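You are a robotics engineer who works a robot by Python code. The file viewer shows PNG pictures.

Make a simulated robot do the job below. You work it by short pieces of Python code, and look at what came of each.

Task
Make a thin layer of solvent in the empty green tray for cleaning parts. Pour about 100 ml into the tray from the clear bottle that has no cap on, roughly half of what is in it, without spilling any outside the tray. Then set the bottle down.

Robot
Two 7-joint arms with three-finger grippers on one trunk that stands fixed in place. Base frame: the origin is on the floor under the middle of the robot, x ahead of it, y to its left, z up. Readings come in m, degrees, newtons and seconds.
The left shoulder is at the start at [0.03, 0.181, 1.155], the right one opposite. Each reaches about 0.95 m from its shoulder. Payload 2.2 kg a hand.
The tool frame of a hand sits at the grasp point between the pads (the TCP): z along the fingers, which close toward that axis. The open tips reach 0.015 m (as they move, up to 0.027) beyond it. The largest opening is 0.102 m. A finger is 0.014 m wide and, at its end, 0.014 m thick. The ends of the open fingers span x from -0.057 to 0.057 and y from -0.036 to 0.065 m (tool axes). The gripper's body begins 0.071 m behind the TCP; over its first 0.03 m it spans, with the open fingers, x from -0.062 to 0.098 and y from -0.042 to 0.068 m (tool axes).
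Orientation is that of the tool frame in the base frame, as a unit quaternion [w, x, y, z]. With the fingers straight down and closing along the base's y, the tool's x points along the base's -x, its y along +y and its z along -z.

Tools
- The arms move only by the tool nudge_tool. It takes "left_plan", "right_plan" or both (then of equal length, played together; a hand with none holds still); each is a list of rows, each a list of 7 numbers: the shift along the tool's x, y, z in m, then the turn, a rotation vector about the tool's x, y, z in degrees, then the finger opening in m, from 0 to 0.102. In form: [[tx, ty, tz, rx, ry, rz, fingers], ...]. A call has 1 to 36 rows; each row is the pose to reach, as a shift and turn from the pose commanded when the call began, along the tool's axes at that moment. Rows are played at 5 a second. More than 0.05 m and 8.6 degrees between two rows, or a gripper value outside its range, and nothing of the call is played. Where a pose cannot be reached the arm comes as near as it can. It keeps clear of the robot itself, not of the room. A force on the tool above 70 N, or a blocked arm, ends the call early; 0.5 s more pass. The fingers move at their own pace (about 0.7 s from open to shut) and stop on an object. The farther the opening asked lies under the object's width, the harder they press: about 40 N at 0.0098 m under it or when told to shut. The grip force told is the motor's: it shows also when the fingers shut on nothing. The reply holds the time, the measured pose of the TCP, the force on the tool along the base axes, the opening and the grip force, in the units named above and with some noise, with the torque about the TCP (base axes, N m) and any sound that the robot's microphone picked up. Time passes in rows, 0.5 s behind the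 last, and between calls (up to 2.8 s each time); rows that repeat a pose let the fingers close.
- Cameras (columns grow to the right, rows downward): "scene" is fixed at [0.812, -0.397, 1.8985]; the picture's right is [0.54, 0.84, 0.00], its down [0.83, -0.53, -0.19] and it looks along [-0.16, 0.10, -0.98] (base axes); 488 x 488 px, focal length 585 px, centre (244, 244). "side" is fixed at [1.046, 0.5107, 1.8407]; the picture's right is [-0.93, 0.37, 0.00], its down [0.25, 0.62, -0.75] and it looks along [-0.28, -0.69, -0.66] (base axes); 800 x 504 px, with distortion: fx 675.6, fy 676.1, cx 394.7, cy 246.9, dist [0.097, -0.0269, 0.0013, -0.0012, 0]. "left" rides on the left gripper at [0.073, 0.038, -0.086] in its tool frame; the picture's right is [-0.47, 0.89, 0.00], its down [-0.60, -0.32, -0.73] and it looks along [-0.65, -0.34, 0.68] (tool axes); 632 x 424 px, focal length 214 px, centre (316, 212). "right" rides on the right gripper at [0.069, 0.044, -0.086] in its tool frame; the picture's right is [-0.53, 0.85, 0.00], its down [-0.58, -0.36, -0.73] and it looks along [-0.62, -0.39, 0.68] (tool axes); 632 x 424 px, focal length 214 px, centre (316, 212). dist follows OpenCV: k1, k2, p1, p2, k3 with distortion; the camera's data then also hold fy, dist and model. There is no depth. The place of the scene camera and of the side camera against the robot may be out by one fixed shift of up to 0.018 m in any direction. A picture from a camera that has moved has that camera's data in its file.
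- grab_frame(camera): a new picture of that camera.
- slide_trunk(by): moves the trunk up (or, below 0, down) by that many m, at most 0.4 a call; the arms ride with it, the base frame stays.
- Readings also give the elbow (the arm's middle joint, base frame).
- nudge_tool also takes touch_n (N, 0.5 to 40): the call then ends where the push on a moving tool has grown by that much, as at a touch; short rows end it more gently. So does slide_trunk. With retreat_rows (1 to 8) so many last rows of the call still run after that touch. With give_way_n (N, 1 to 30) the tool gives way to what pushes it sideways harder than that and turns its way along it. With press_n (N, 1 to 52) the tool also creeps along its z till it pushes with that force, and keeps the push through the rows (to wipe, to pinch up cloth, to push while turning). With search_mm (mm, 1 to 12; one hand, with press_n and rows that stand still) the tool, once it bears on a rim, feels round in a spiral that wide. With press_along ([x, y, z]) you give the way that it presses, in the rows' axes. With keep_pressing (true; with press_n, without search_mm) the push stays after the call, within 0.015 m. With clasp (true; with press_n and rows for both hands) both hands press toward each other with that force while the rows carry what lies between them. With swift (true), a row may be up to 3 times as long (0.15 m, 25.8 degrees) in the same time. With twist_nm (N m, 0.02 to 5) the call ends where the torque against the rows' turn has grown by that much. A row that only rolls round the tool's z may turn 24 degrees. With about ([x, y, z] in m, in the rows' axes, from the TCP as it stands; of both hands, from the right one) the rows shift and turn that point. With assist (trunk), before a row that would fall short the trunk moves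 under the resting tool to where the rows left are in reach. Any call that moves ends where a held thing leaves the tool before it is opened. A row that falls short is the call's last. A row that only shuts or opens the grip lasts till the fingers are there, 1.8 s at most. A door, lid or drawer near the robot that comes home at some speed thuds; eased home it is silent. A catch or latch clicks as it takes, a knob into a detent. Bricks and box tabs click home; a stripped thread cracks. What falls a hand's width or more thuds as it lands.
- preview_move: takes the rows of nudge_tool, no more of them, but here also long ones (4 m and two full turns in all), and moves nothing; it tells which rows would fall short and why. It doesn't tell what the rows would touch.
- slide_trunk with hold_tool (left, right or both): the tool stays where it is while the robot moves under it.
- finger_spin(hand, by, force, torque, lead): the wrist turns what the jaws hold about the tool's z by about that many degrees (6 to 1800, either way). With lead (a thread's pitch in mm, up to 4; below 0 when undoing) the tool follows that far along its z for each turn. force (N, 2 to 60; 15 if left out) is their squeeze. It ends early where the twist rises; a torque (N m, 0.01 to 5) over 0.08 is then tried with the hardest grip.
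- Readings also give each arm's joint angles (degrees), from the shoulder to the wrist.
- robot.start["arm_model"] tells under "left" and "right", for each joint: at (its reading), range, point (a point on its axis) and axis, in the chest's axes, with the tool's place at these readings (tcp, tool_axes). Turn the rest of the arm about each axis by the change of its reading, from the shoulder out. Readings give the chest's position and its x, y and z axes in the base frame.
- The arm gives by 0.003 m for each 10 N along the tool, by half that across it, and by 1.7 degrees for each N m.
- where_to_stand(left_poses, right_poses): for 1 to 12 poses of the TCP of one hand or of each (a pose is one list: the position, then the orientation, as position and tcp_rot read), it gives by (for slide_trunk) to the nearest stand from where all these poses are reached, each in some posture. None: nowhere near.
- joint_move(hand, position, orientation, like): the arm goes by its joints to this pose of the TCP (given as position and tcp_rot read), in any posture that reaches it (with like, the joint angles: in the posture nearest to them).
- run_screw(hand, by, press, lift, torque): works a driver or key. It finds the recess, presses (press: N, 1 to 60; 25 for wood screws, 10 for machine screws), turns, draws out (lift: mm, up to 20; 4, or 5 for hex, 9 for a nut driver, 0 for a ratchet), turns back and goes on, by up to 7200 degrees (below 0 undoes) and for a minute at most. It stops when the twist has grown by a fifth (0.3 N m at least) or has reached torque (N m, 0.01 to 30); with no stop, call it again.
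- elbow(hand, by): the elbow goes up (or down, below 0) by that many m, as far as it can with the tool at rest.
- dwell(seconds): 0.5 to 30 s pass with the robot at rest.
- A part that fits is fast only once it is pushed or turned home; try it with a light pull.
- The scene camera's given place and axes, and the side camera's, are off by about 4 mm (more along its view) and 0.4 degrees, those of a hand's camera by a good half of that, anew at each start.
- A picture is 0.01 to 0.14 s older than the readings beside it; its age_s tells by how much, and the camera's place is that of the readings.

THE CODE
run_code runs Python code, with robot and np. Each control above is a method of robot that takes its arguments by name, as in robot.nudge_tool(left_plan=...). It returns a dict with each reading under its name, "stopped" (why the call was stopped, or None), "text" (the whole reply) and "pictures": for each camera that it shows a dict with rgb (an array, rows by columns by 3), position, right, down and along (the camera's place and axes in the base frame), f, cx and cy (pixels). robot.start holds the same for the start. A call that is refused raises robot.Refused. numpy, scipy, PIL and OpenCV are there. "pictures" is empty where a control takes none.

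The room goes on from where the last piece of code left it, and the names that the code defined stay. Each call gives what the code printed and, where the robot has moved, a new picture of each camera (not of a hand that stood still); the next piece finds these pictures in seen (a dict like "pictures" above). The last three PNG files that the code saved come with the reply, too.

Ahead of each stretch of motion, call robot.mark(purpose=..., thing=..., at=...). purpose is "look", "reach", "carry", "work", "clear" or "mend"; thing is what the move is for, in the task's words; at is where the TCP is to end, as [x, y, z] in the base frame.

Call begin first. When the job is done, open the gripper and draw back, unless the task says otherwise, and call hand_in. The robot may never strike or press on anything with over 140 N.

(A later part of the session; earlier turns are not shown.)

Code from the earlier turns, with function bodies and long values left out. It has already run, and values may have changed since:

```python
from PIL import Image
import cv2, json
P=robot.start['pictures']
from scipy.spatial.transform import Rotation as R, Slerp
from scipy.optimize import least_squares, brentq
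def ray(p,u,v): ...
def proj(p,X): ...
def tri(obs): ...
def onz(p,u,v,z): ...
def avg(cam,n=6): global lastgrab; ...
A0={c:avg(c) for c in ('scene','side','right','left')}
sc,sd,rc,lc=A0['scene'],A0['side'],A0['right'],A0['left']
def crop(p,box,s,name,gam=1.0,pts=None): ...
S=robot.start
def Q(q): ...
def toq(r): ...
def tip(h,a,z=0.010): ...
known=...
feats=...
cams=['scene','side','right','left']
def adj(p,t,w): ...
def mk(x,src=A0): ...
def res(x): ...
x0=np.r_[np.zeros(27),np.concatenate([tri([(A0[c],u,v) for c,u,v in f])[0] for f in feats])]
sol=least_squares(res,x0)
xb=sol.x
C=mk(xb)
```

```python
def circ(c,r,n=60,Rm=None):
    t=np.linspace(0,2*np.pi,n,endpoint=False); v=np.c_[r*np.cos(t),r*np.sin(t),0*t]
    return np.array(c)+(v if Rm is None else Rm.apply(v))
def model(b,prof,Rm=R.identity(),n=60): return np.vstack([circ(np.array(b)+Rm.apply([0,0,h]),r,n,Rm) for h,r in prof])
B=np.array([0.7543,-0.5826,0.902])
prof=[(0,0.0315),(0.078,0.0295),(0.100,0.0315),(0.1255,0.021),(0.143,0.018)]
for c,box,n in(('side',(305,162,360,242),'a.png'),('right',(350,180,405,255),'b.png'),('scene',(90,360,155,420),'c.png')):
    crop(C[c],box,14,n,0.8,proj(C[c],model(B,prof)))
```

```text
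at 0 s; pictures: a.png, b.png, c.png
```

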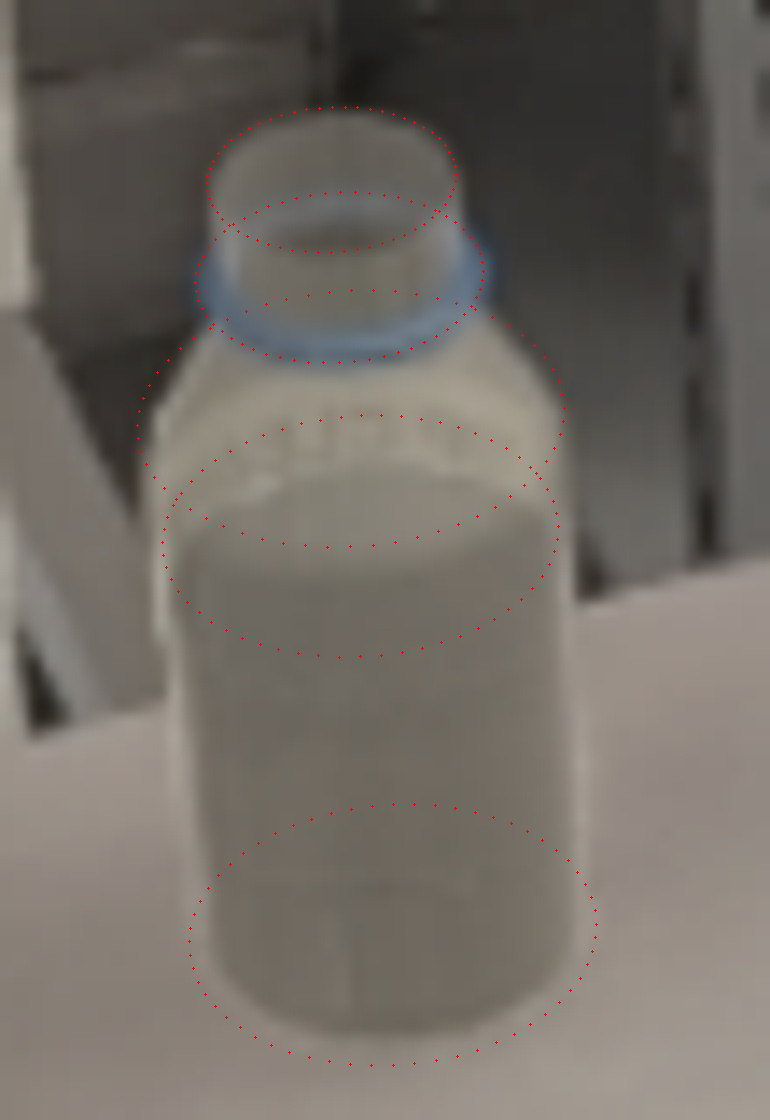

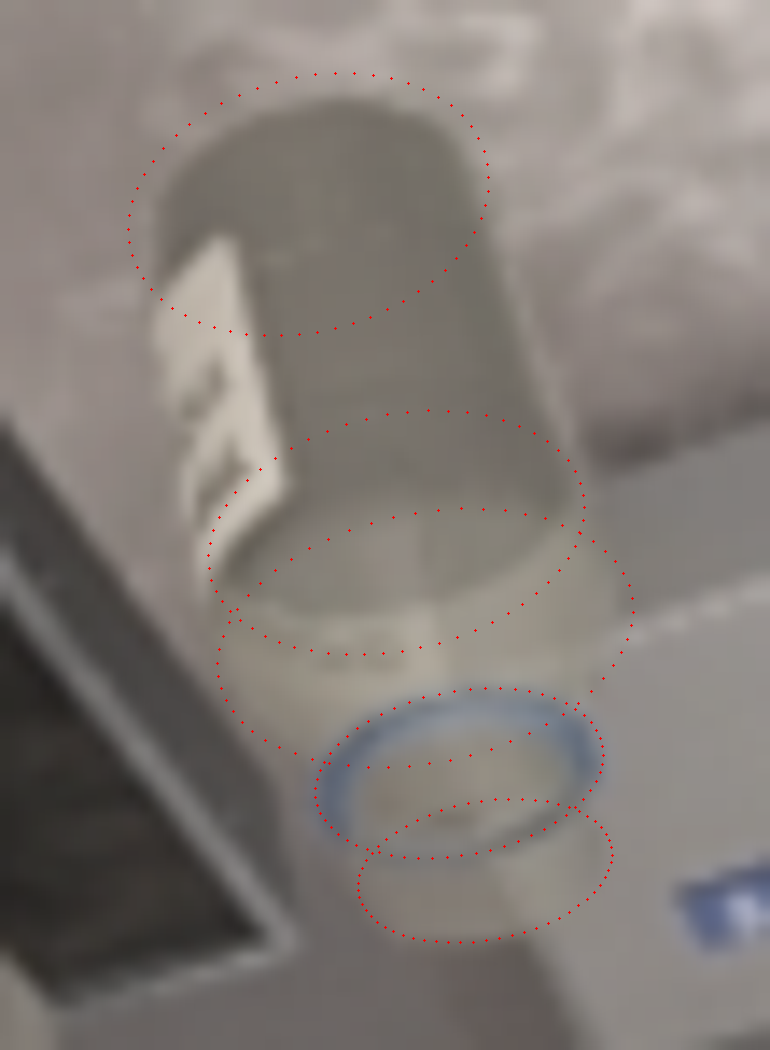

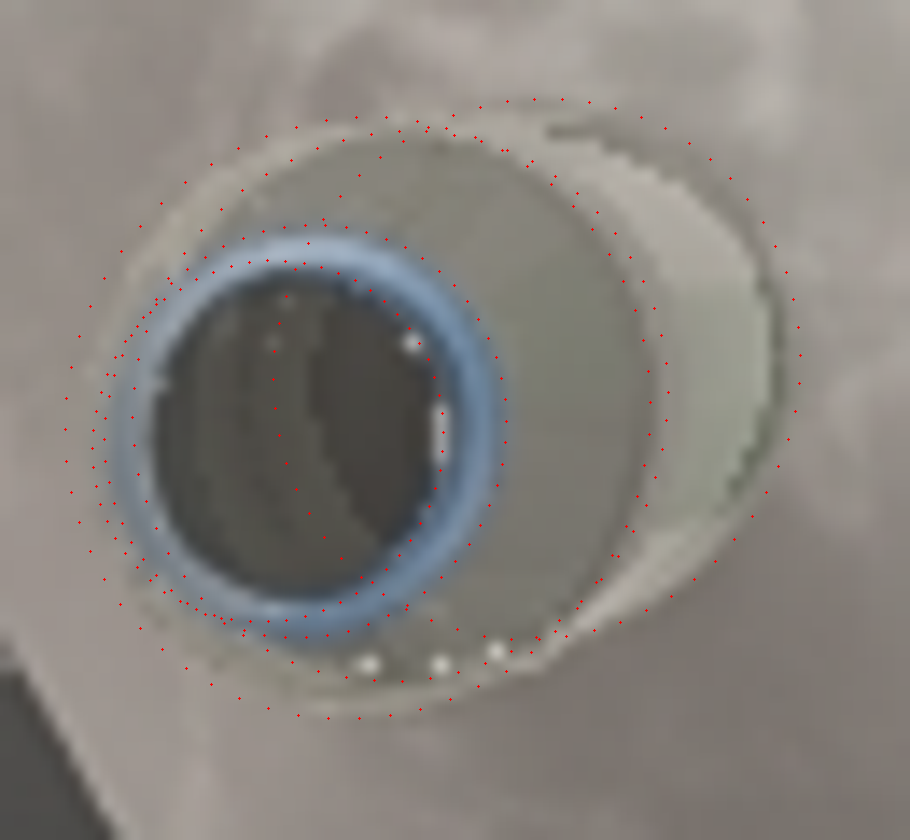

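```python
AM=S['arm_model']['right']; chest=np.array(S['chest position']); CA=np.array(S['chest axes']).T
def fk(q,chest=chest):
    Rt=np.eye(3);t=np.zeros(3);pts=[]
    for i in range(7):
        a=np.array(AM['axis'][i]);a/=np.linalg.norm(a);p=np.array(AM['point'][i])
        pts.append(chest+CA@(Rt@p+t))
        Ri=R.from_rotvec(a*np.radians(q[i]-AM['at'][i])).as_matrix()
        t=Rt@(p-Ri@p)+t;Rt=Rt@Ri
    return chest+CA@(Rt@np.array(AM['tcp'])+t),R.from_matrix(CA@Rt@np.array(AM['tool_axes']).T),np.array(pts)
print(fk(AM['at'])[0],fk(AM['at'])[1].as_matrix().round(3))
rg=np.array(AM['range'])
def ik(p,r,q0,w=2e-4):
    def f(q):
        a,b,_=fk(q);return np.r_[(a-p)*10,(b*r.inv()).as_rotvec()*2,(q-q0)*w]
    s=least_squares(f,np.clip(q0,rg[:,0]+.1,rg[:,1]-.1),bounds=(rg[:,0],rg[:,1]));return s.x,np.linalg.norm(s.fun[:6])
def ori(yaw,pitch,roll):
    # roll 0: tool x up; positive roll about the tool z
    base=R.from_matrix(np.array([[0,0,1],[0,-1,0],[1,0,0]]).T)
    return R.from_euler('z',yaw,degrees=True)*R.from_euler('y',pitch,degrees=True)*base*R.from_euler('z',roll,degrees=True)
print(ori(0,90,180).as_matrix().round(2))
for up in(0,60,120,180,240,300):
  for yaw in(-10,-25):
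    for j5,j7 in((0,120),(0,-120)):
        q,e=ik(np.array([.754,-.575,.962]),ori(yaw,7,-up),np.array([30,50,10,50,j5,-40,j7.__float__()]))
        if e<.01:
            q2,e2=ik(np.array([.81,-.29,.985]),ori(-8,12,-up-80),q)
            print(up,yaw,q.round(),'|',q2.round(),round(e2,3))
```

```text
[ 0.44019902 -0.54971758  1.21700892] [[-1.     0.     0.002]
 [ 0.     1.    -0.001]
 [-0.002 -0.001 -1.   ]]
[[-1. -0.  0.]
 [-0.  1.  0.]
 [-0. -0. -1.]]
0 -10 [  38.   52.   19.   57.  -41.  -41. -168.] | [  10.   31.   85.    2. -164.   19. -115.] 0.13
0 -25 [ 33.  51.  18.  62. -10. -44. 170.] | [ 12.  47.  23.  72.   0. -43.  80.] 0.0
60 -10 [ 38.  54.  14.  61. -41. -42. 131.] | [ 12.  48.  20.  74.   0. -43.  20.] 0.0
60 -25 [ 33.  51.  19.  61. -10. -44. 110.] | [ 12.  46.  24.  71.   0. -43.  20.] 0.0
120 -10 [ 38.  52.  19.  57. -41. -41.  72.] | [ 12.  46.  26.  69.   0. -42. -40.] 0.0
120 -10 [ 38.  58.   5.  66. -40. -43.  70.] | [ 12.  52.  11.  80.   0. -45. -40.] 0.0
120 -25 [ 33.  50.  21.  60. -10. -43.  50.] | [ 12.  46.  26.  69.   0. -42. -40.] 0.0
120 -25 [ 33.  53.  15.  64. -10. -44.  49.] | [ 12.  48.  20.  74.   0. -43. -40.] 0.0
180 -10 [ 38.  48.  27.  50. -43. -40.  14.] | [  12.   42.   35.   63.    0.  -40. -100.] 0.0
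180 -10 [ 38.  57.   7.  65. -40. -43.  11.] | [  12.   51.   13.   78.    0.  -44. -100.] 0.0
180 -25 [ 33.  49.  23.  58. -10. -43. -10.] | [  12.   45.   28.   68.    0.  -42. -100.] 0.0
180 -25 [ 33.  52.  17.  63. -10. -44. -11.] | [  12.   48.   21.   73.    0.  -43. -100.] 0.0
240 -10 [ 38.  42.  49.  28. 131.  35. 142.] | [ 13.  31.  85.   2. 164.  19.  35.] 0.132
240 -10 [ 38.  55.  10.  63. -40. -42. -49.] | [  12.   50.   16.   76.    0.  -44. -160.] 0.0
240 -25 [ 33.  40.  67.   7. 164.  27. 116.] | [ 13.  31.  85.   2. 164.  19.  35.] 0.132
240 -25 [ 33.  51.  18.  62. -10. -44. -70.] | [  12.   47.   23.   72.    0.  -43. -160.] 0.0
300 -10 [ 38.  43.  64.   2. 119.  30.  96.] | [ 13.  31.  85.   2. 164.  19. -25.] 0.132
300 -10 [  38.   54.   14.   61.  -41.  -42. -109.] | [  15.   30.   82.    2.  -48.  -13. -172.] 0.361
300 -25 [  33.   51.   19.   61.  -10.  -44. -130.] | [  15.   30.   82.    2.  -48.  -13. -172.] 0.361
at 0 s; pictures: none, as the robot has not moved
```

```python
Rg=ori(-31,7,0)
G=B+[0,0,0.064]+Rg.apply([0,-0.014,0.004])
PG=G+Rg.apply([0,0,-0.075])+[0,0,0.008]
qg,e=ik(PG,Rg,np.array([31,45,15,70,0,-45,160.]));print(PG,G,qg.round(1),e)
q0=np.array(AM['at'])
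for s in np.linspace(0,1,11):
    p,r,pts=fk(q0+(qg-q0)*s);print(p.round(3),pts[5].round(3),pts[3].round(3))
print(robot.where_to_stand(right_poses=[list(PG)+toq(Rg),list(G)+toq(Rg),[.81,-.29,.985]+toq(ori(-8,12,-80))])['text'])
print('cart corner',tri([(C['scene'],89,409),(C['right'],313.5,172.5)]), tri([(C['scene'],69,419),(C['right'],313.5,174)]))
print('cab',tri([(C['side'],306,186),(C['right'],295,215)]))
print('bal front',tri([(C['scene'],247,377),(C['side'],312,284)]),'glass top',tri([(C['side'],241,176),(C['right'],541,345)]))
```

```text
[ 0.70110529 -0.53430452  0.98265272] [ 0.76491365 -0.57264445  0.96551252] [ 29.6  41.1  21.4  79.6   2.3 -55.6 161.4] 2.175880604317462e-05
[ 0.44  -0.55   1.217] [ 0.44  -0.55   1.446] [ 0.145 -0.366  1.46 ]
[ 0.496 -0.555  1.176] [ 0.462 -0.546  1.401] [ 0.163 -0.373  1.447]
[ 0.548 -0.556  1.139] [ 0.48  -0.54   1.357] [ 0.182 -0.379  1.432]
[ 0.595 -0.555  1.107] [ 0.496 -0.531  1.311] [ 0.199 -0.384  1.417]
[ 0.635 -0.553  1.079] [ 0.507 -0.521  1.266] [ 0.216 -0.388  1.401]
[ 0.668 -0.55   1.056] [ 0.516 -0.508  1.221] [ 0.232 -0.391  1.383]
[ 0.693 -0.548  1.036] [ 0.521 -0.493  1.176] [ 0.247 -0.393  1.365]
[ 0.708 -0.545  1.019] [ 0.522 -0.477  1.133] [ 0.261 -0.394  1.346]
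[ 0.715 -0.542  1.005] [ 0.52  -0.458  1.09 ] [ 0.274 -0.394  1.327]
[ 0.712 -0.539  0.993] [ 0.515 -0.438  1.05 ] [ 0.285 -0.393  1.307]
[ 0.701 -0.534  0.983] [ 0.507 -0.417  1.01 ] [ 0.296 -0.391  1.286]
by: -0.1
cart corner (array([ 0.7349, -0.7247,  0.7144]), [[-9.5, 3.7], [5.2, -2.5]]) (array([ 0.7349, -0.7454,  0.7216]), [[0.3, -0.1], [-0.1, 0.1]])
cab (array([ 0.7509, -0.8211,  0.8538]), [[-0.4, -0.6], [0.2, -0.5]])
bal front (array([ 0.8498, -0.407 ,  0.9299]), [[0.4, 1.2], [1.0, -0.1]]) glass top (array([ 0.9463, -0.4063,  1.2117]), [[-0.4, -0.7], [0.2, -0.8]])
at 0 s; pictures: scene, side
```

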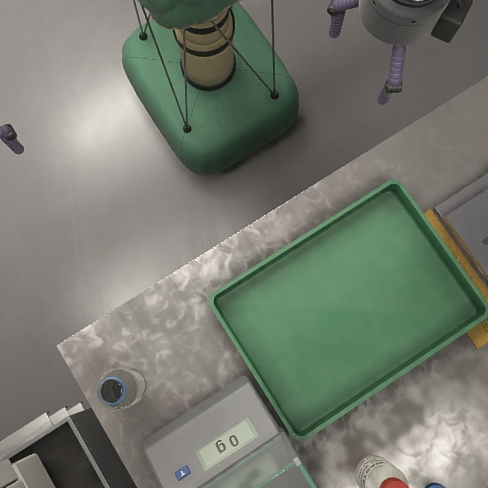

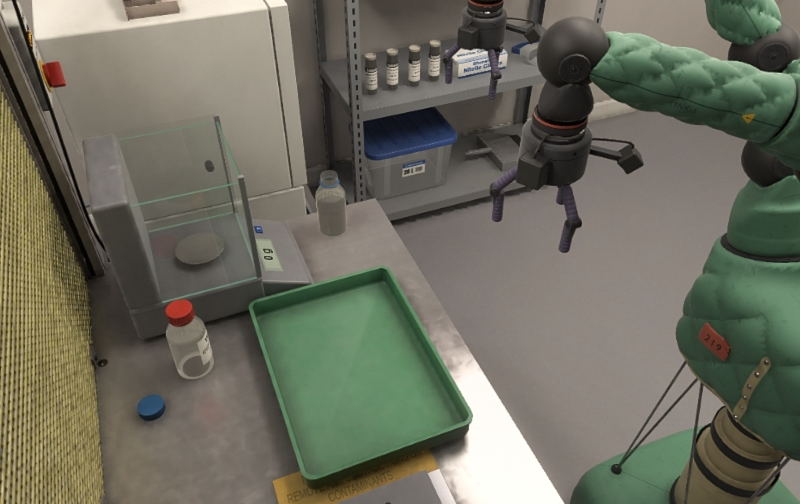

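```python
for yaw in(-25,-31,-38):
  for up in (0,120):
    Rg=ori(yaw,7,0); G=B+[0,0,0.060]+Rg.apply([0,-0.014,0.004]); PG=G+Rg.apply([0,0,-0.11])+[0,0,0.010]
    print(yaw,up,[robot.where_to_stand(right_poses=[list(p)+toq(ori(yaw,7,-up))])['text'] for p in(PG,G)])
for roll in (0,-40,-80):
    print(roll,[robot.where_to_stand(right_poses=[[.81,-.29,.985]+toq(ori(y,12,roll))])['text'] for y in(-8,-15)])
cmdP=np.array(S['right_position']);cmdR=Q(S['right_tcp_rot'])
def rows(poses,op):
    out=[]
    for i,(p,r) in enumerate(poses):
        o=op[i] if hasattr(op,'__len__') else op
        out.append([float(v) for v in np.r_[cmdR.inv().apply(p-cmdP),(cmdR.inv()*r).as_rotvec(degrees=True),o]])
    return out
Rg=ori(-31,7,0); G=B+[0,0,0.064]+Rg.apply([0,-0.014,0.004]); PG=G+Rg.apply([0,0,-0.11])+[0,0,0.008]
qg,e=ik(PG,Rg,np.array([31,42,15,80,0,-55,160.]))
path=[fk(q0+(qg-q0)*s)[:2] for s in np.linspace(0,1,31)[1:]]
print(qg.round(1),[p.round(3).tolist() for p,r in path[14::3]])
print(robot.preview_move(right_plan=rows(path+[(G,Rg)],0.102))['text'])
```

```text
-25 0 ['by: 0.0', 'by: -0.1']
-25 120 ['by: 0.0', 'by: -0.1']
-31 0 ['by: 0.0', 'by: -0.1']
-31 120 ['by: 0.0', 'by: -0.1']
-38 0 ['by: 0.0', 'by: -0.1']
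-38 120 ['by: 0.0', 'by: -0.1']
0 ['by: 0.0', 'by: 0.0']
-40 ['by: 0.0', 'by: 0.0']
-80 ['by: 0.0', 'by: 0.0']
[ 29.5  38.4  19.9  89.    2.4 -60.9 161.6] [[0.657, -0.539, 1.052], [0.678, -0.535, 1.032], [0.69, -0.53, 1.016], [0.693, -0.526, 1.004], [0.687, -0.522, 0.994], [0.671, -0.516, 0.987]]
right hand would fall short: row 27 (row 27: joint 7 at its end (1 is at the shoulder); short by 0.003 m and 285.0 degrees; another posture of the arm reaches the last pose; with assist the robot looks for a place from which the rows are in reach)
at 0 s; pictures: scene, side
```

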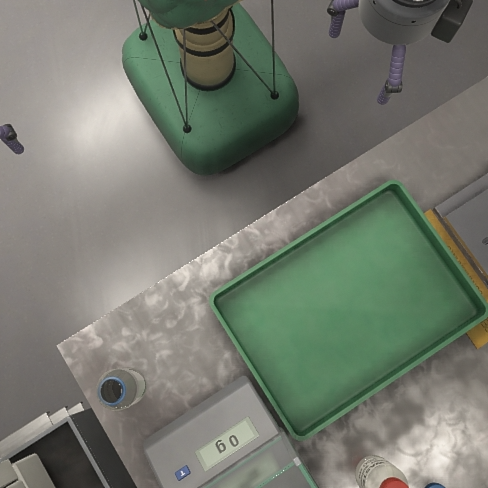

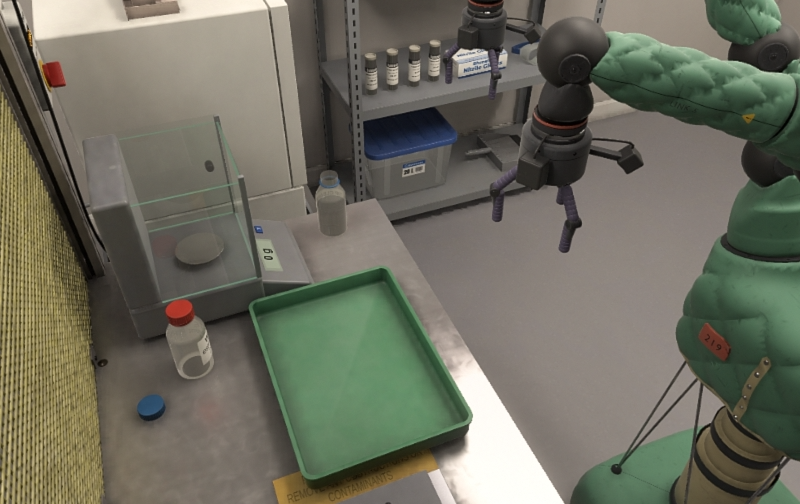

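```python
def rows(poses,op):
    out=[];prev=np.zeros(3)
    for i,(p,r) in enumerate(poses):
        o=op[i] if hasattr(op,'__len__') else op
        v=(cmdR.inv()*r).as_rotvec(degrees=True);n=np.linalg.norm(v)
        if n>1e-6:
            v2=v-360*v/n
            if np.linalg.norm(v2-prev)<np.linalg.norm(v-prev): v=v2
        prev=v
        out.append([float(a) for a in np.r_[cmdR.inv().apply(p-cmdP),v,o]])
    return out
rr=rows(path+[(G-[0,0,.008],Rg),(G+[0,0,.06],Rg),(np.array([.81,-.29,1.02]),ori(-8,7,0)),(np.array([.81,-.29,1.0]),ori(-8,10,-40)),(np.array([.81,-.29,.985]),ori(-8,12,-85))],0.102)
pv=robot.preview_move(right_plan=rr);print(pv)
print(np.abs(np.linalg.norm(np.diff(np.array(rr)[:30,3:6],axis=0),axis=1)).max())
```

```text
{'stopped': None, 'text': 'every row is in reach', 'every row is in reach': '', 'pictures': {}}
10.024154768382889
at 0 s; pictures: scene, side
```

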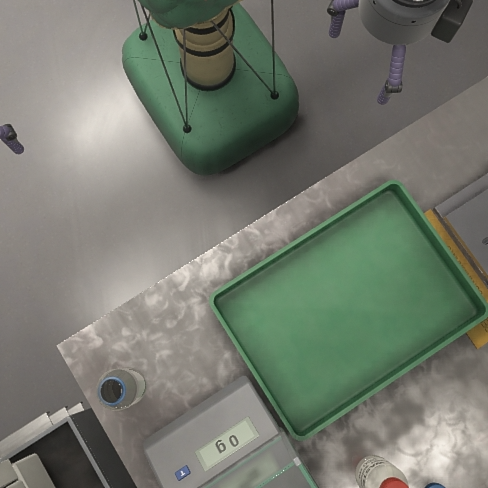

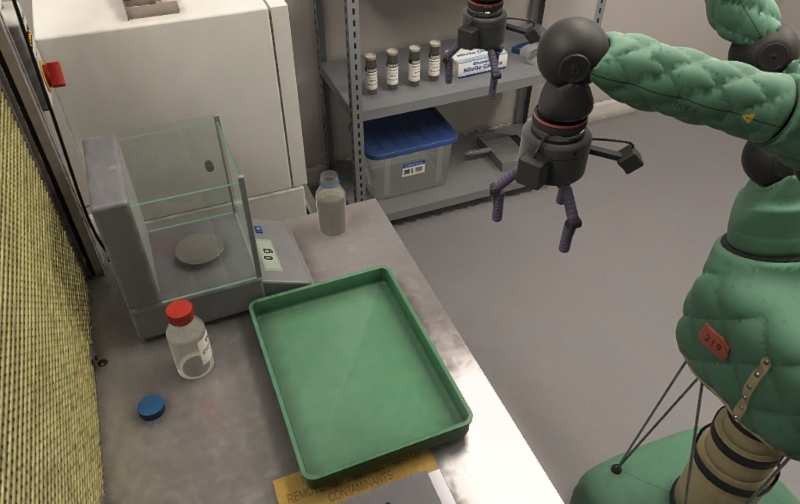

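```python
robot.mark(purpose="reach",thing="clear bottle that has no cap on",at=[float(v) for v in G])
r=robot.joint_move(hand="right",position=[float(v) for v in PG],orientation=[float(v) for v in toq(Rg)],like=[float(v) for v in qg])
print(r['text']);print(PG,toq(Rg)); cmdP,cmdR=PG.copy(),Rg; r1=r
```

```text
t: 5.6
left_position: [0.6041, -0.0676, 1.2786]
left_tcp_rot: [0.0, -0.001, 1.0, 0.0]
left_wrist_force: [-1.0, 0.3, -0.1]
left_ft_torque: [0.02, 0.02, 0.01]
left_opening: 0.0998
left_grasp_force: 0.1
left_joint angles: [-31.9, 58.3, -8.6, 36.7, -17.5, 103.8, 29.2]
left_elbow: [0.309, 0.0835, 1.3932]
right_position: [0.6715, -0.5178, 0.9866]
right_tcp_rot: [0.178, 0.723, -0.199, 0.637]
right_wrist_force: [0.3, 0.4, 0.5]
right_ft_torque: [-0.06, 0.01, -0.02]
right_opening: 0.0993
right_grasp_force: 0.1
right_joint angles: [29.5, 35.3, 24.1, 87.5, 2.3, -60.4, 161.5]
right_elbow: [0.2816, -0.3878, 1.3109]
trunk travel left (down, up): [-0.239, 0.301]
chest position: [0.0041, -0.0022, 1.1546]
chest axes: [[1.0, 0.0, -0.0036], [0.0, 1.0, 0.0018], [0.0036, -0.0018, 1.0]]
[ 0.67132805 -0.51641256  0.98691815] [np.float64(0.17707750564206995), np.float64(0.7217165406570971), np.float64(-0.2001497105781733), np.float64(0.6385208573672507)]
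at 6 s; pictures: scene, right, side
```

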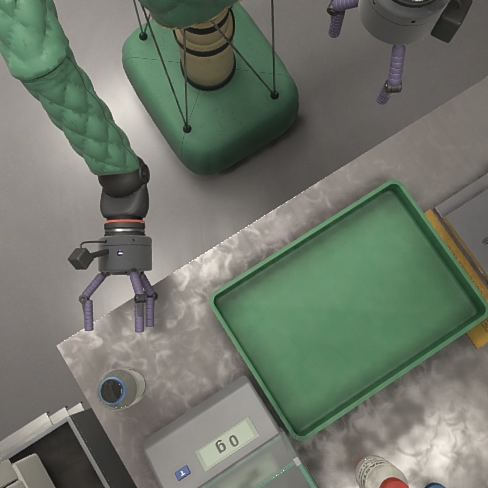

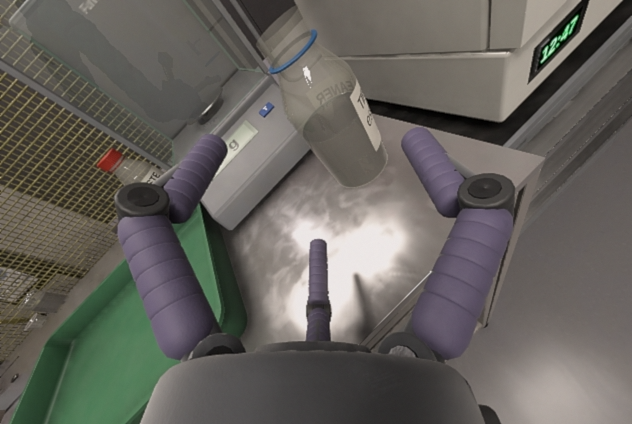

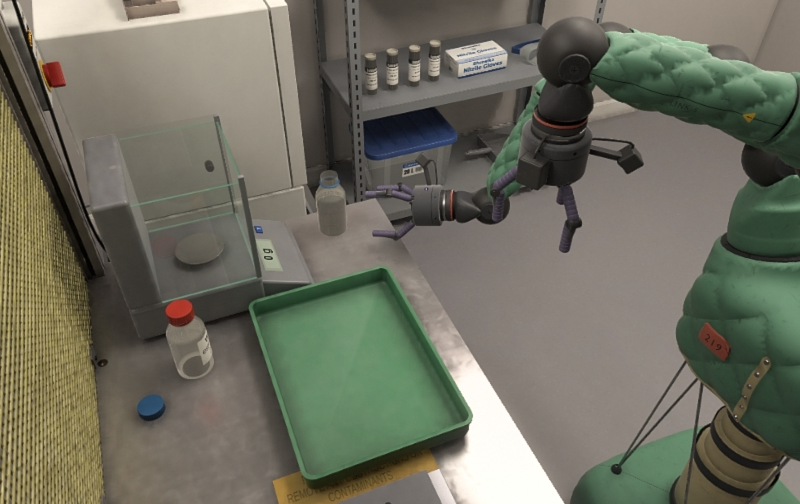

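```python
A1={c:avg(c) for c in ('scene','side','right')}
def fix(p,c):
    i=cams.index(c); return adj(p,xb[3+6*i:6+6*i]+xb[:3],xb[6+6*i:9+6*i])
def tips(r,zs=(0.010,)):
    rr=r['right_opening']/2+0.007
    return np.array([np.array(r['right_position'])+Q(r['right_tcp_rot']).apply([rr*np.cos(np.radians(a)),rr*np.sin(np.radians(a)),z]) for a in(90,210,330) for z in zs])
prof=[(0,0.031),(0.070,0.029),(0.094,0.031),(0.1255,0.021),(0.143,0.018)]
crop(A1['right'],(240,0,410,200),6,'a.png',0.8,proj(A1['right'],model(B,prof)))
T=tips(r1,(0.015,0.005,-0.005,-0.015,-0.025))
crop(A1['side'],(305,160,425,250),9,'b.png',0.8,proj(C['side'],T))
crop(A1['scene'],(65,275,175,415),8,'c.png',0.8,proj(C['scene'],T))
print(proj(A1['right'],xb[27:].reshape(-1,3)))
```

```text
[[289.87606675  46.52646449]
 [544.99890905 151.15804959]
 [217.33109993 322.00980523]
 [-69.3091476  615.06710065]
 [193.82758777 187.63650237]
 [264.70238591 106.43339866]]
at 6 s; pictures: a.png, b.png, c.png
```

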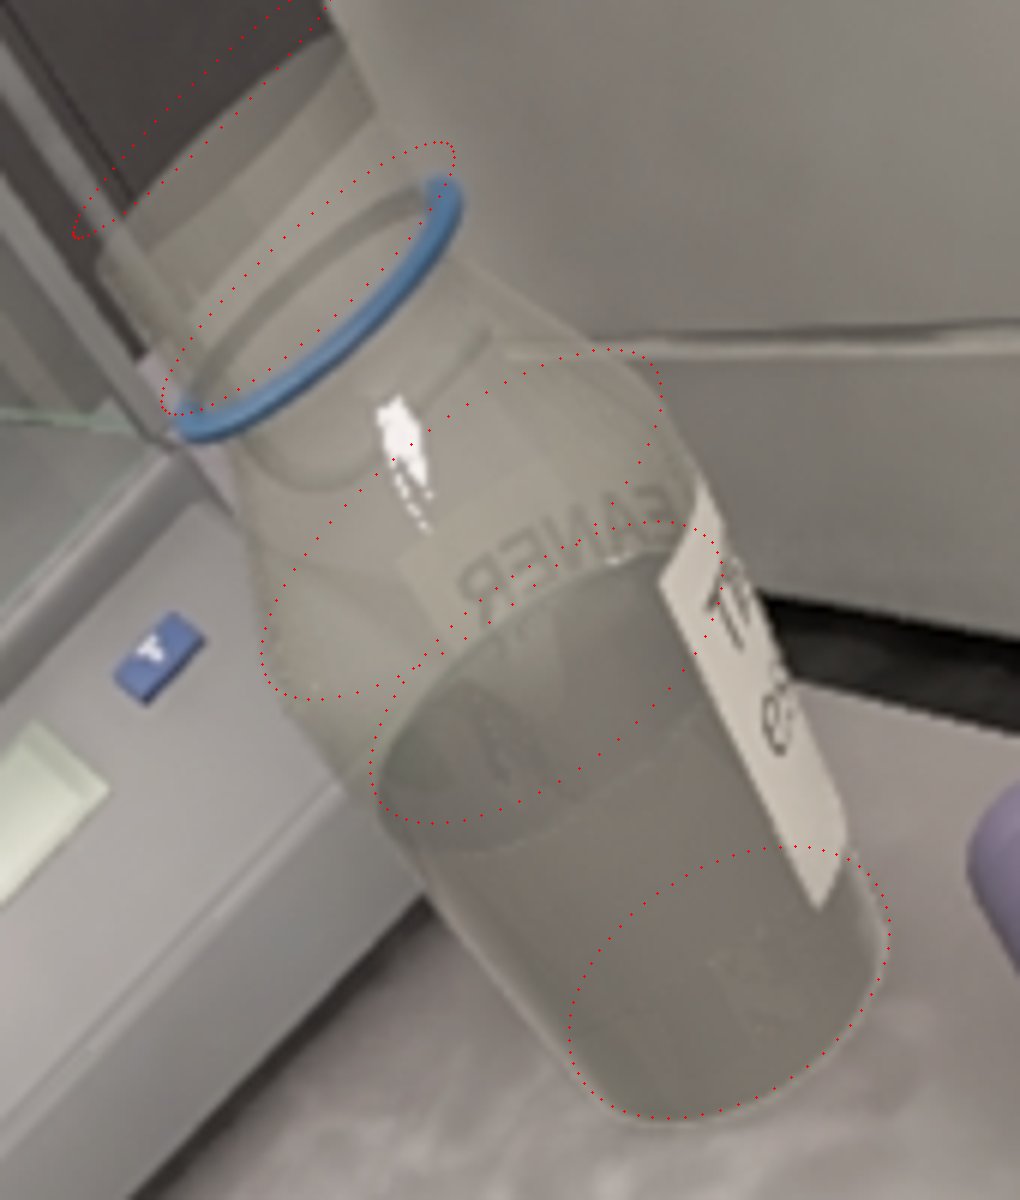

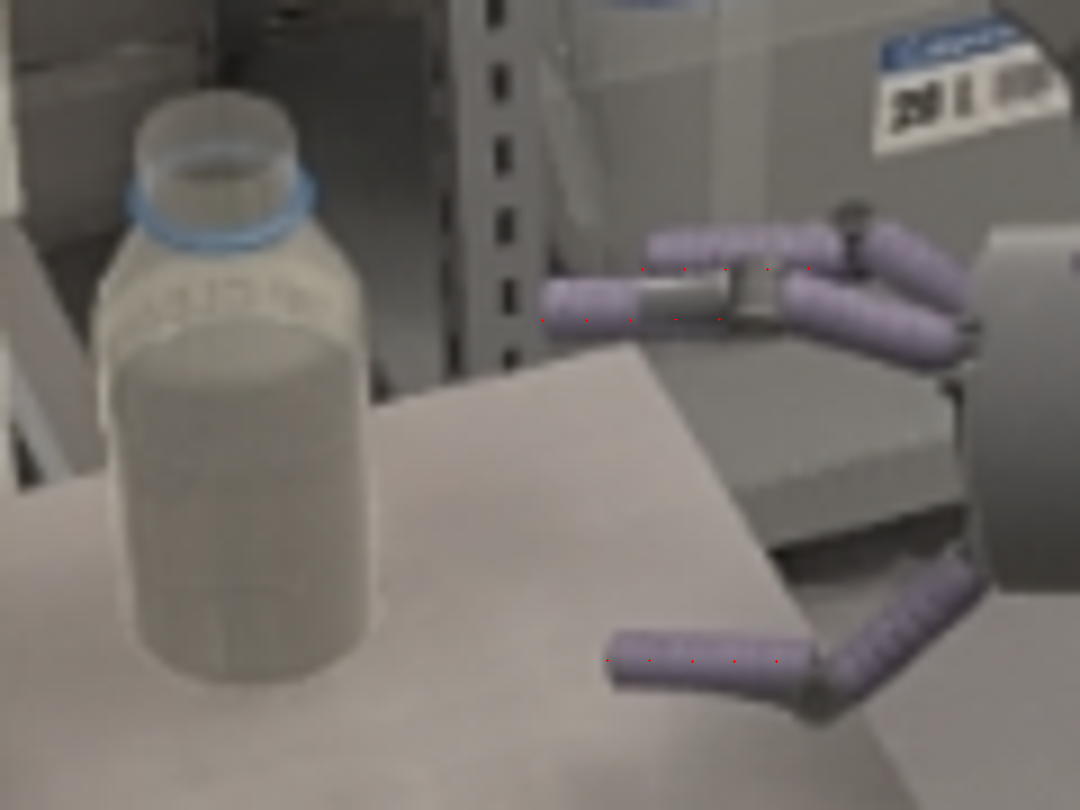

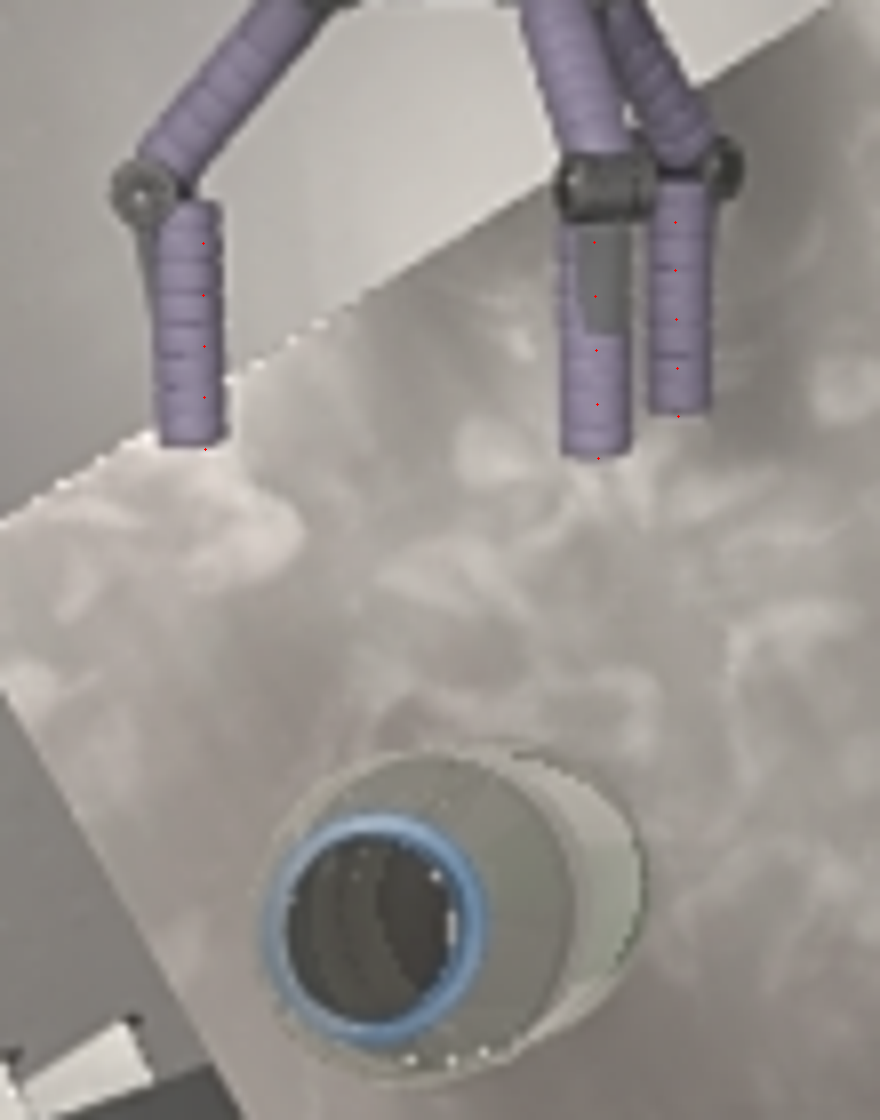

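```python
def cropc(p,box,s,name,lo=40,hi=170,pts=None):
    a=np.clip((p['rgb'].astype(float)-lo)/(hi-lo),0,1)*255
    crop(dict(rgb=a.astype(np.uint8)),box,s,name,1.0,pts)
cropc(A1['right'],(250,0,370,120),10,'a.png');cropc(A1['right'],(280,75,400,195),10,'b.png');crop(A1['right'],(200,80,560,260),4,'c.png')
```

```text
at 6 s; pictures: a.png, b.png, c.png
```

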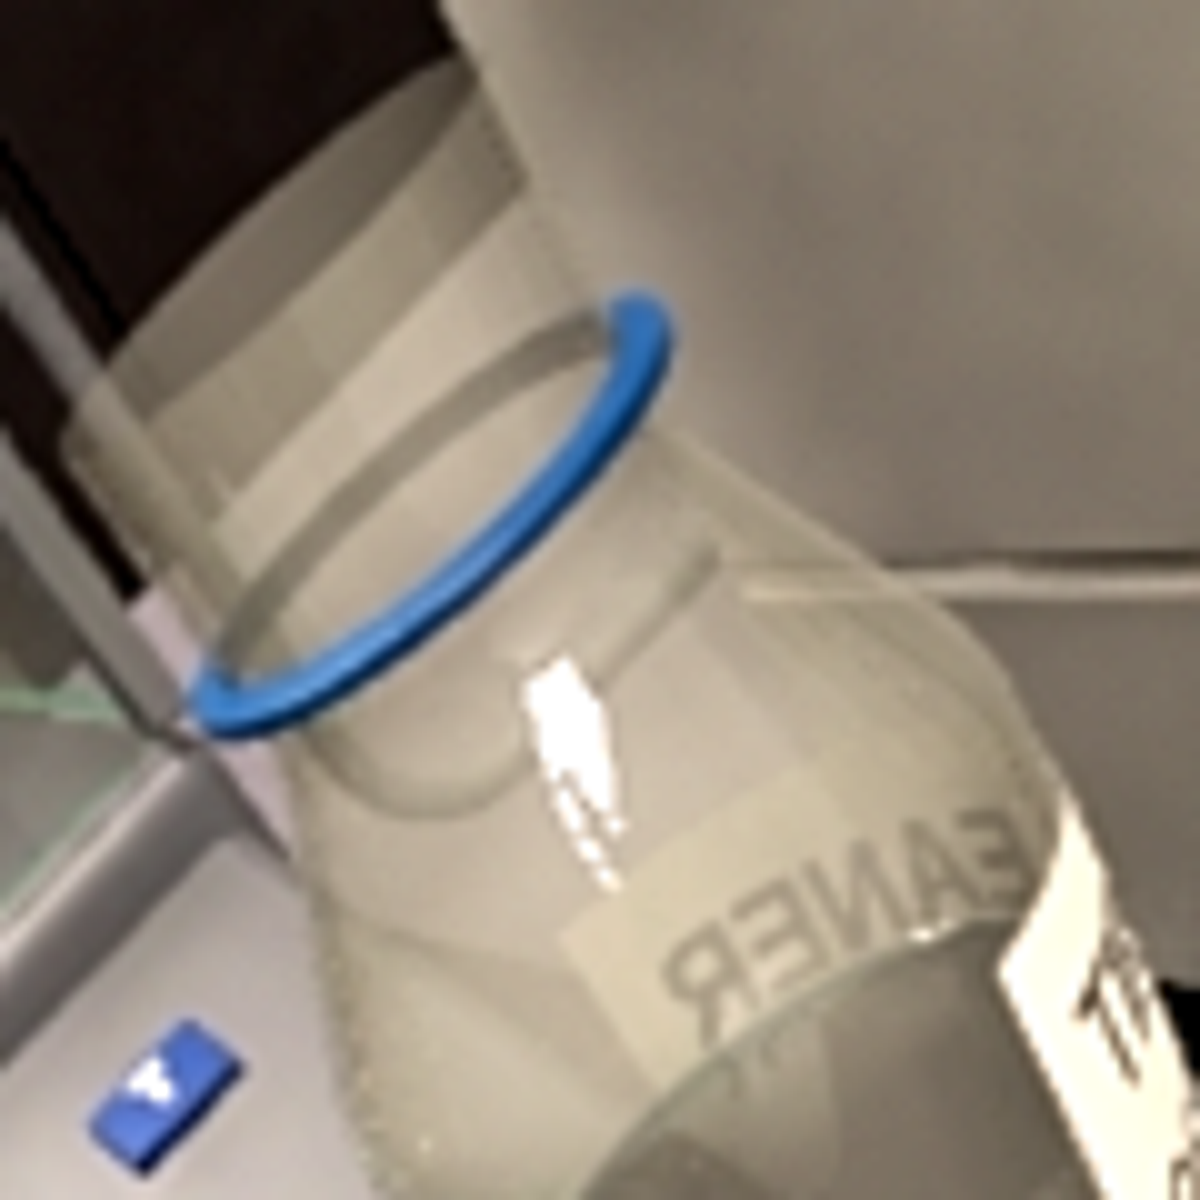

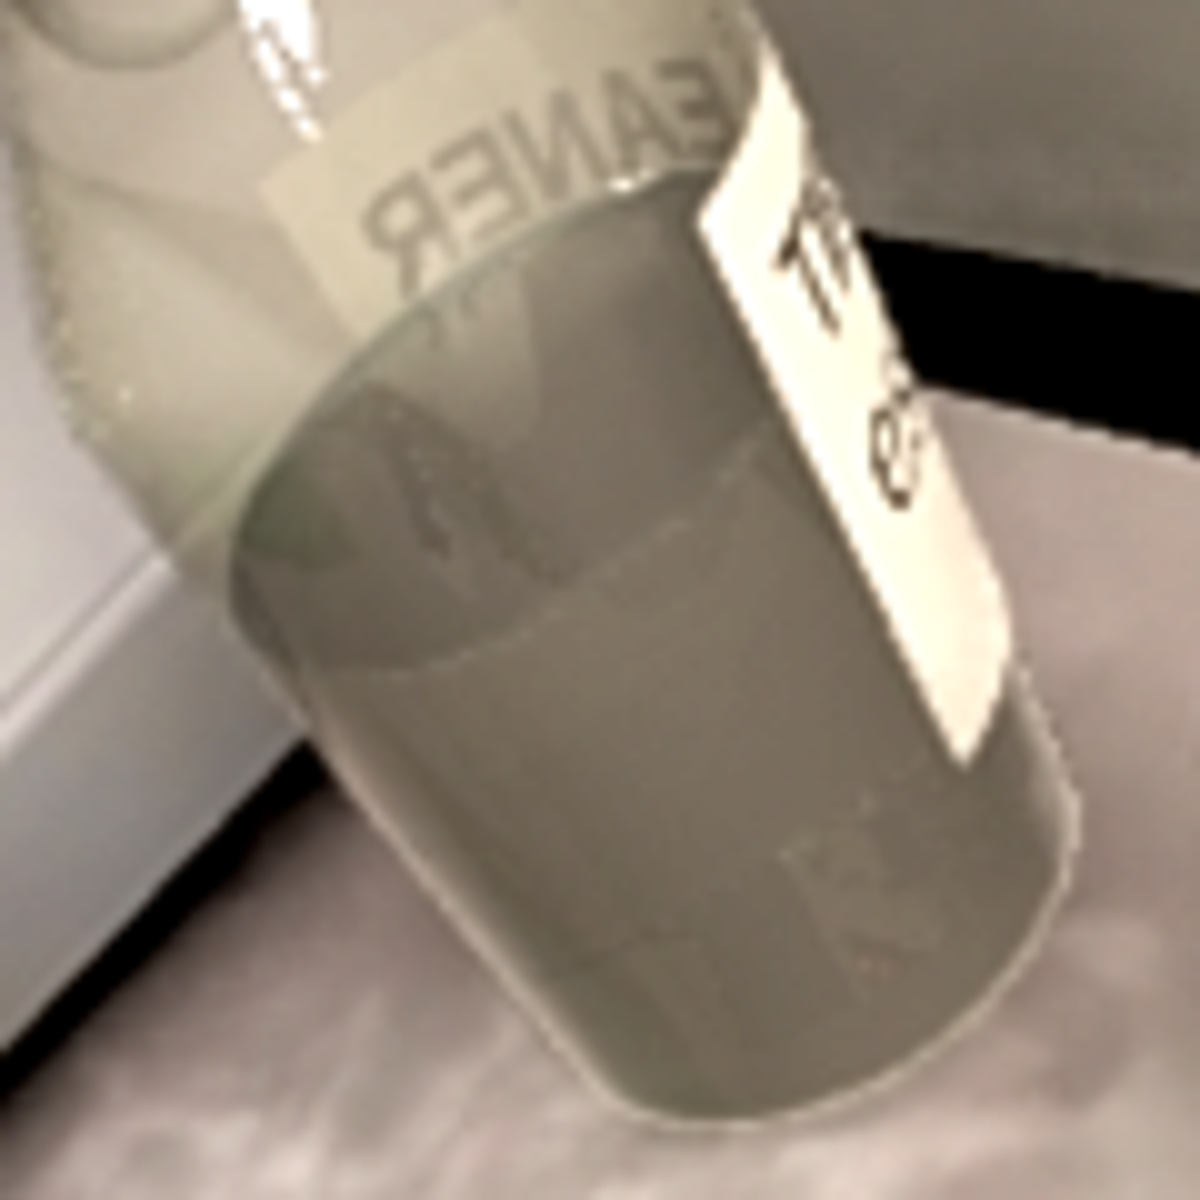

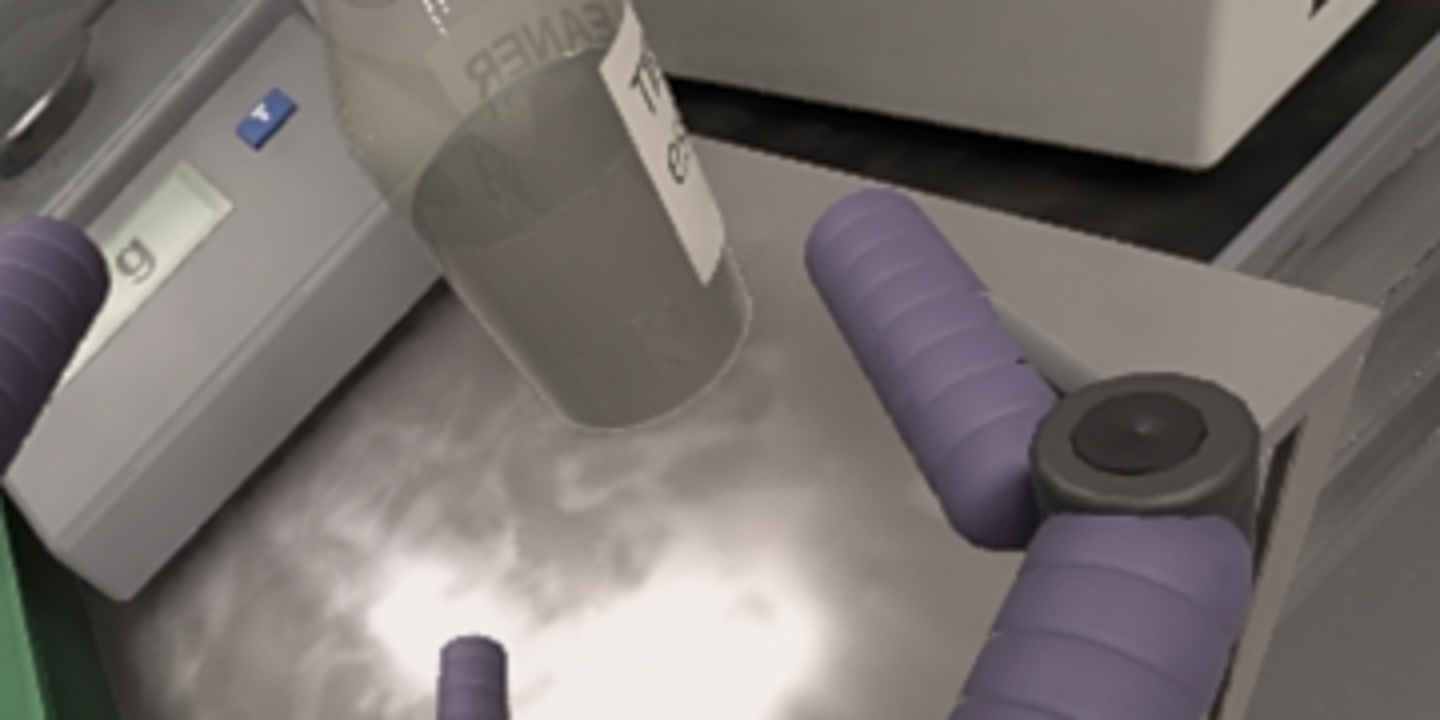

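```python
def cv(pts,o,s): return np.array(pts,float)/s+o
a_=lambda p:cv(p,(250,0),10); b_=lambda p:cv(p,(280,75),10)
obs_c={'ring':a_([(215,715),(290,698),(400,630),(500,545),(590,445),(650,350),(570,338),(470,395),(370,485),(270,600)]),
'lev':b_([(232,570),(262,478),(330,385),(420,298),(530,228),(680,172),(330,672),(400,675),(500,642),(600,578),(720,480)]),
'top':a_([(62,440),(130,335),(240,220),(360,110),(450,58),(400,160),(280,285),(170,390)]),
'bot':b_([(640,1120),(730,1132),(830,1112),(930,1055),(1010,972),(1068,885)]),
'lbot':b_([(650,1105),(730,1117),(825,1098),(920,1045),(1000,962),(1052,880)])}
obs_s={'Ro':b_([(85,452),(160,548),(305,735),(420,882),(560,1055),(862,228),(925,378),(1015,630),(1078,790)]),
'Ri':b_([(245,625),(400,825),(500,955),(590,1065),(1020,690),(1055,780)]),
'Rn':a_([(75,470),(160,590),(195,635),(485,85),(530,185),(585,295)])}
fs={90:np.vstack([cv([(812,275),(880,390),(945,505),(925,212),(985,290)],(200,80),4)]),
210:np.vstack([cv([(440,680),(508,680)],(200,80),4),cv([(626,560),(687,560)],(100,110),3)]),
330:cv([(295,95),(245,155),(380,130),(330,215),(280,300)],(100,110),3)}
def dline(p,u,v,c,a):
    o,d=ray(p,u,v);n=np.cross(d,a);n/=np.linalg.norm(n);return abs((c-o)@n)
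def dcirc(p,pts,c,r,Rm=None):
    q=proj(p,circ(c,r,120,Rm));q2=np.roll(q,-1,0);e=q2-q;out=[]
    for x in pts:
        t=np.clip(((x-q)*e).sum(1)/(e*e).sum(1),0,1);d=x-(q+t[:,None]*e);k=np.argmin((d*d).sum(1))
        out.append(np.linalg.norm(d[k])*np.sign(e[k,0]*d[k,1]-e[k,1]*d[k,0]))
    return np.array(out)
R0=Q(S['right_tcp_rot']);R1=Q(r1['right_tcp_rot']);P1=np.array(r1['right_position'])
print('cam in tool',R1.inv().apply(A1['right']['position']-P1),R0.inv().apply(A0['right']['position']-S['right_position']),R0.inv().apply(P['right']['position']-S['right_position']))
ft=[('side',90,cv([(650,250)],(305,160),9)[0]),('side',330,cv([(545,308)],(305,160),9)[0]),('side',210,cv([(610,659)],(305,160),9)[0]),
('scene',90,cv([(192,445)],(65,275),8)[0]),('scene',330,cv([(596,456)],(65,275),8)[0]),('scene',210,cv([(681,413)],(65,275),8)[0])]
feats2=[feats[1]+[('r1',544.5,157.8)],feats[5]+[('r1',266.7,109.7)]]
Z=np.array([0,0,1.])
names=['bx','by','zt','lev','Ro','Ri','Rn','ring','rr','top','lbot','rf']
def cams2(x):
    C2={c:adj(A0[c],x[3+6*i:6+6*i]+x[:3],x[6+6*i:9+6*i]) for i,c in enumerate(cams[:2])}
    C2['right']=adj(A0['right'],R0.apply(x[15:18]),R0.apply(x[18:21]));C2['r1']=adj(A1['right'],R1.apply(x[15:18]),R1.apply(x[18:21]));return C2
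def res2(x):
    C2=cams2(x);g=dict(zip(names,x[21:33]));r=list(x[:3]/0.01)
    for i in range(3):
        s=1 if i<2 else .6
        r+=list(x[3+6*i:6+6*i]/(0.003*s))+list(x[6+6*i:9+6*i]/np.radians(0.3*s))
    fp=lambda a,z:P1+R1.apply([g['rf']*np.cos(np.radians(a)),g['rf']*np.sin(np.radians(a)),z])
    for c,X,u,v in known: r+=list((proj(C2[c],X)[0]-[u,v])/2)
    for c,a,uv in ft: r+=list((proj(C2[c],fp(a,0.0148))[0]-uv)/0.4)
    for j,f in enumerate(feats2):
        for c,u,v in f: r+=list((proj(C2[c],x[33+3*j:36+3*j])[0]-[u,v])/0.7)
    r.append((x[35]-g['zt'])/0.0005)
    b=np.array([g['bx'],g['by'],g['zt']]);h=C2['r1']
    for c,u,v in feats[0]: r+=list((proj(C2[c],b+Z*g['ring'])[0]-[u,v])/0.4)
    for k,hh,rad in(('ring',g['ring'],g['rr']),('lev',g['lev'],g['Ri']),('top',g['top'],g['Rn']),('bot',0.0005,g['Ro']),('lbot',g['lbot'],g['Ri'])):
        r+=list(dcirc(h,obs_c[k],b+Z*hh,rad)/0.6)
    for k,pts in obs_s.items(): r+=[(dline(h,u,v,b,Z)-g[k])/0.0005 for u,v in pts]
    for a,pts in fs.items(): r+=[(dline(h,u,v,fp(a,0),R1.apply(Z))-0.007)/0.0004 for u,v in pts]
    return np.array(r)
x0=np.r_[xb[:15],np.zeros(6),B,.068,.031,.029,.018,.123,.019,.14,.003,.058,xb[30:33],xb[42:45]]
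s2=least_squares(res2,x0,x_scale=0.001);x2=s2.x;C2=cams2(x2);g=dict(zip(names,x2[21:33]))
sig=np.sqrt(np.diag(np.linalg.inv(s2.jac.T@s2.jac)))
print(s2.cost,len(s2.fun));print(x2[:21].reshape(-1,3).round(4));print({k:(round(float(v),4),round(float(e),4)) for k,v,e in zip(names,x2[21:33],sig[21:33])},x2[33:])
print('vol',np.pi*g['Ri']**2*(g['lev']-g['lbot'])*1e6)
B=x2[21:24].copy()
# shoulder outline
for u,v in a_([(285,750),(300,870),(320,990),(345,1120),(365,1195),(655,428),(770,497),(890,568),(960,625),(1005,685),(1050,770)]):
    o,d=ray(C2['r1'],u,v);t=((B-o)[:2]@d[:2])/(d[:2]@d[:2]);X=o+t*d;print(round(X[2]-B[2],4),round(np.linalg.norm((X-B)[:2]),4))
prof=[(0,g['Ro']),(g['lev'],g['Ri']),(0.094,g['Ro']),(g['ring'],g['rr']),(g['top'],g['Rn'])]
crop(A1['right'],(240,0,410,200),6,'a.png',0.8,proj(C2['r1'],model(B,prof)))
```

```text
cam in tool [ 0.06970641  0.04467168 -0.08620561] [ 0.06901286  0.04363811 -0.0863    ] [ 0.06901286  0.04363811 -0.0863    ]
Traceback (most recent call last):
  File "code13", line 51, in <module>
    s2=least_squares(res2,x0,x_scale=0.001);x2=s2.x;C2=cams2(x2);g=dict(zip(names,x2[21:33]))
  File "code13", line 41, in res2
    for c,u,v in f: r+=list((proj(C2[c],x[33+3*j:36+3*j])[0]-[u,v])/0.7)
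                                  ~~^^^
KeyError: 'left'
at 6 s; pictures: none, as the robot has not moved
```

```python
feats2=[[o for o in f if o[0]!='left'] for f in feats2]
s2=least_squares(res2,x0,x_scale=0.001);x2=s2.x;C2=cams2(x2);g=dict(zip(names,x2[21:33]))
sig=np.sqrt(np.diag(np.linalg.inv(s2.jac.T@s2.jac)))
print(s2.cost,len(s2.fun));print(x2[:21].reshape(-1,3).round(4));print({k:(round(float(v),4),round(float(e),4)) for k,v,e in zip(names,x2[21:33],sig[21:33])},x2[33:])
print('vol',np.pi*g['Ri']**2*(g['lev']-g['lbot'])*1e6)
B=x2[21:24].copy()
for u,v in a_([(285,750),(300,870),(320,990),(345,1120),(365,1195),(655,428),(770,497),(890,568),(960,625),(1005,685),(1050,770)]):
    o,d=ray(C2['r1'],u,v);t=((B-o)[:2]@d[:2])/(d[:2]@d[:2]);X=o+t*d;print(round(X[2]-B[2],4),round(np.linalg.norm((X-B)[:2]),4))
prof=[(0,g['Ro']),(g['lev'],g['Ri']),(0.094,g['Ro']),(g['ring'],g['rr']),(g['top'],g['Rn'])]
crop(A1['right'],(240,0,410,200),6,'a.png',0.8,proj(C2['r1'],model(B,prof)))
```

```text
40.134441046048835 148
[[ 0.0048  0.0039  0.0127]
 [ 0.0001 -0.0003  0.0003]
 [ 0.0019 -0.0001  0.0021]
 [ 0.0003  0.0006  0.0008]
 [ 0.0032 -0.0004 -0.0002]
 [ 0.001   0.0009  0.0005]
 [ 0.0016  0.0035 -0.0006]]
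{'bx': (0.7554, 0.0006), 'by': (-0.5829, 0.0003), 'zt': (0.9011, 0.0009), 'lev': (0.0671, 0.0006), 'Ro': (0.0315, 0.0003), 'Ri': (0.0296, 0.0002), 'Rn': (0.0169, 0.0002), 'ring': (0.1246, 0.0008), 'rr': (0.0188, 0.0003), 'top': (0.142, 0.0009), 'lbot': (0.0008, 0.0007), 'rf': (0.059, 0.0003)} [ 0.62973533 -0.64932498  0.90071188  0.91554569 -0.56682627  0.95987874]
vol 182.5328231431266
0.1197 0.0165
0.1132 0.0208
0.106 0.0249
0.0975 0.0296
0.092 0.0321
0.1197 0.0168
0.1119 0.0216
0.1036 0.0268
0.0976 0.0296
0.0923 0.0308
0.085 0.0313
at 6 s; pictures: a.png
```

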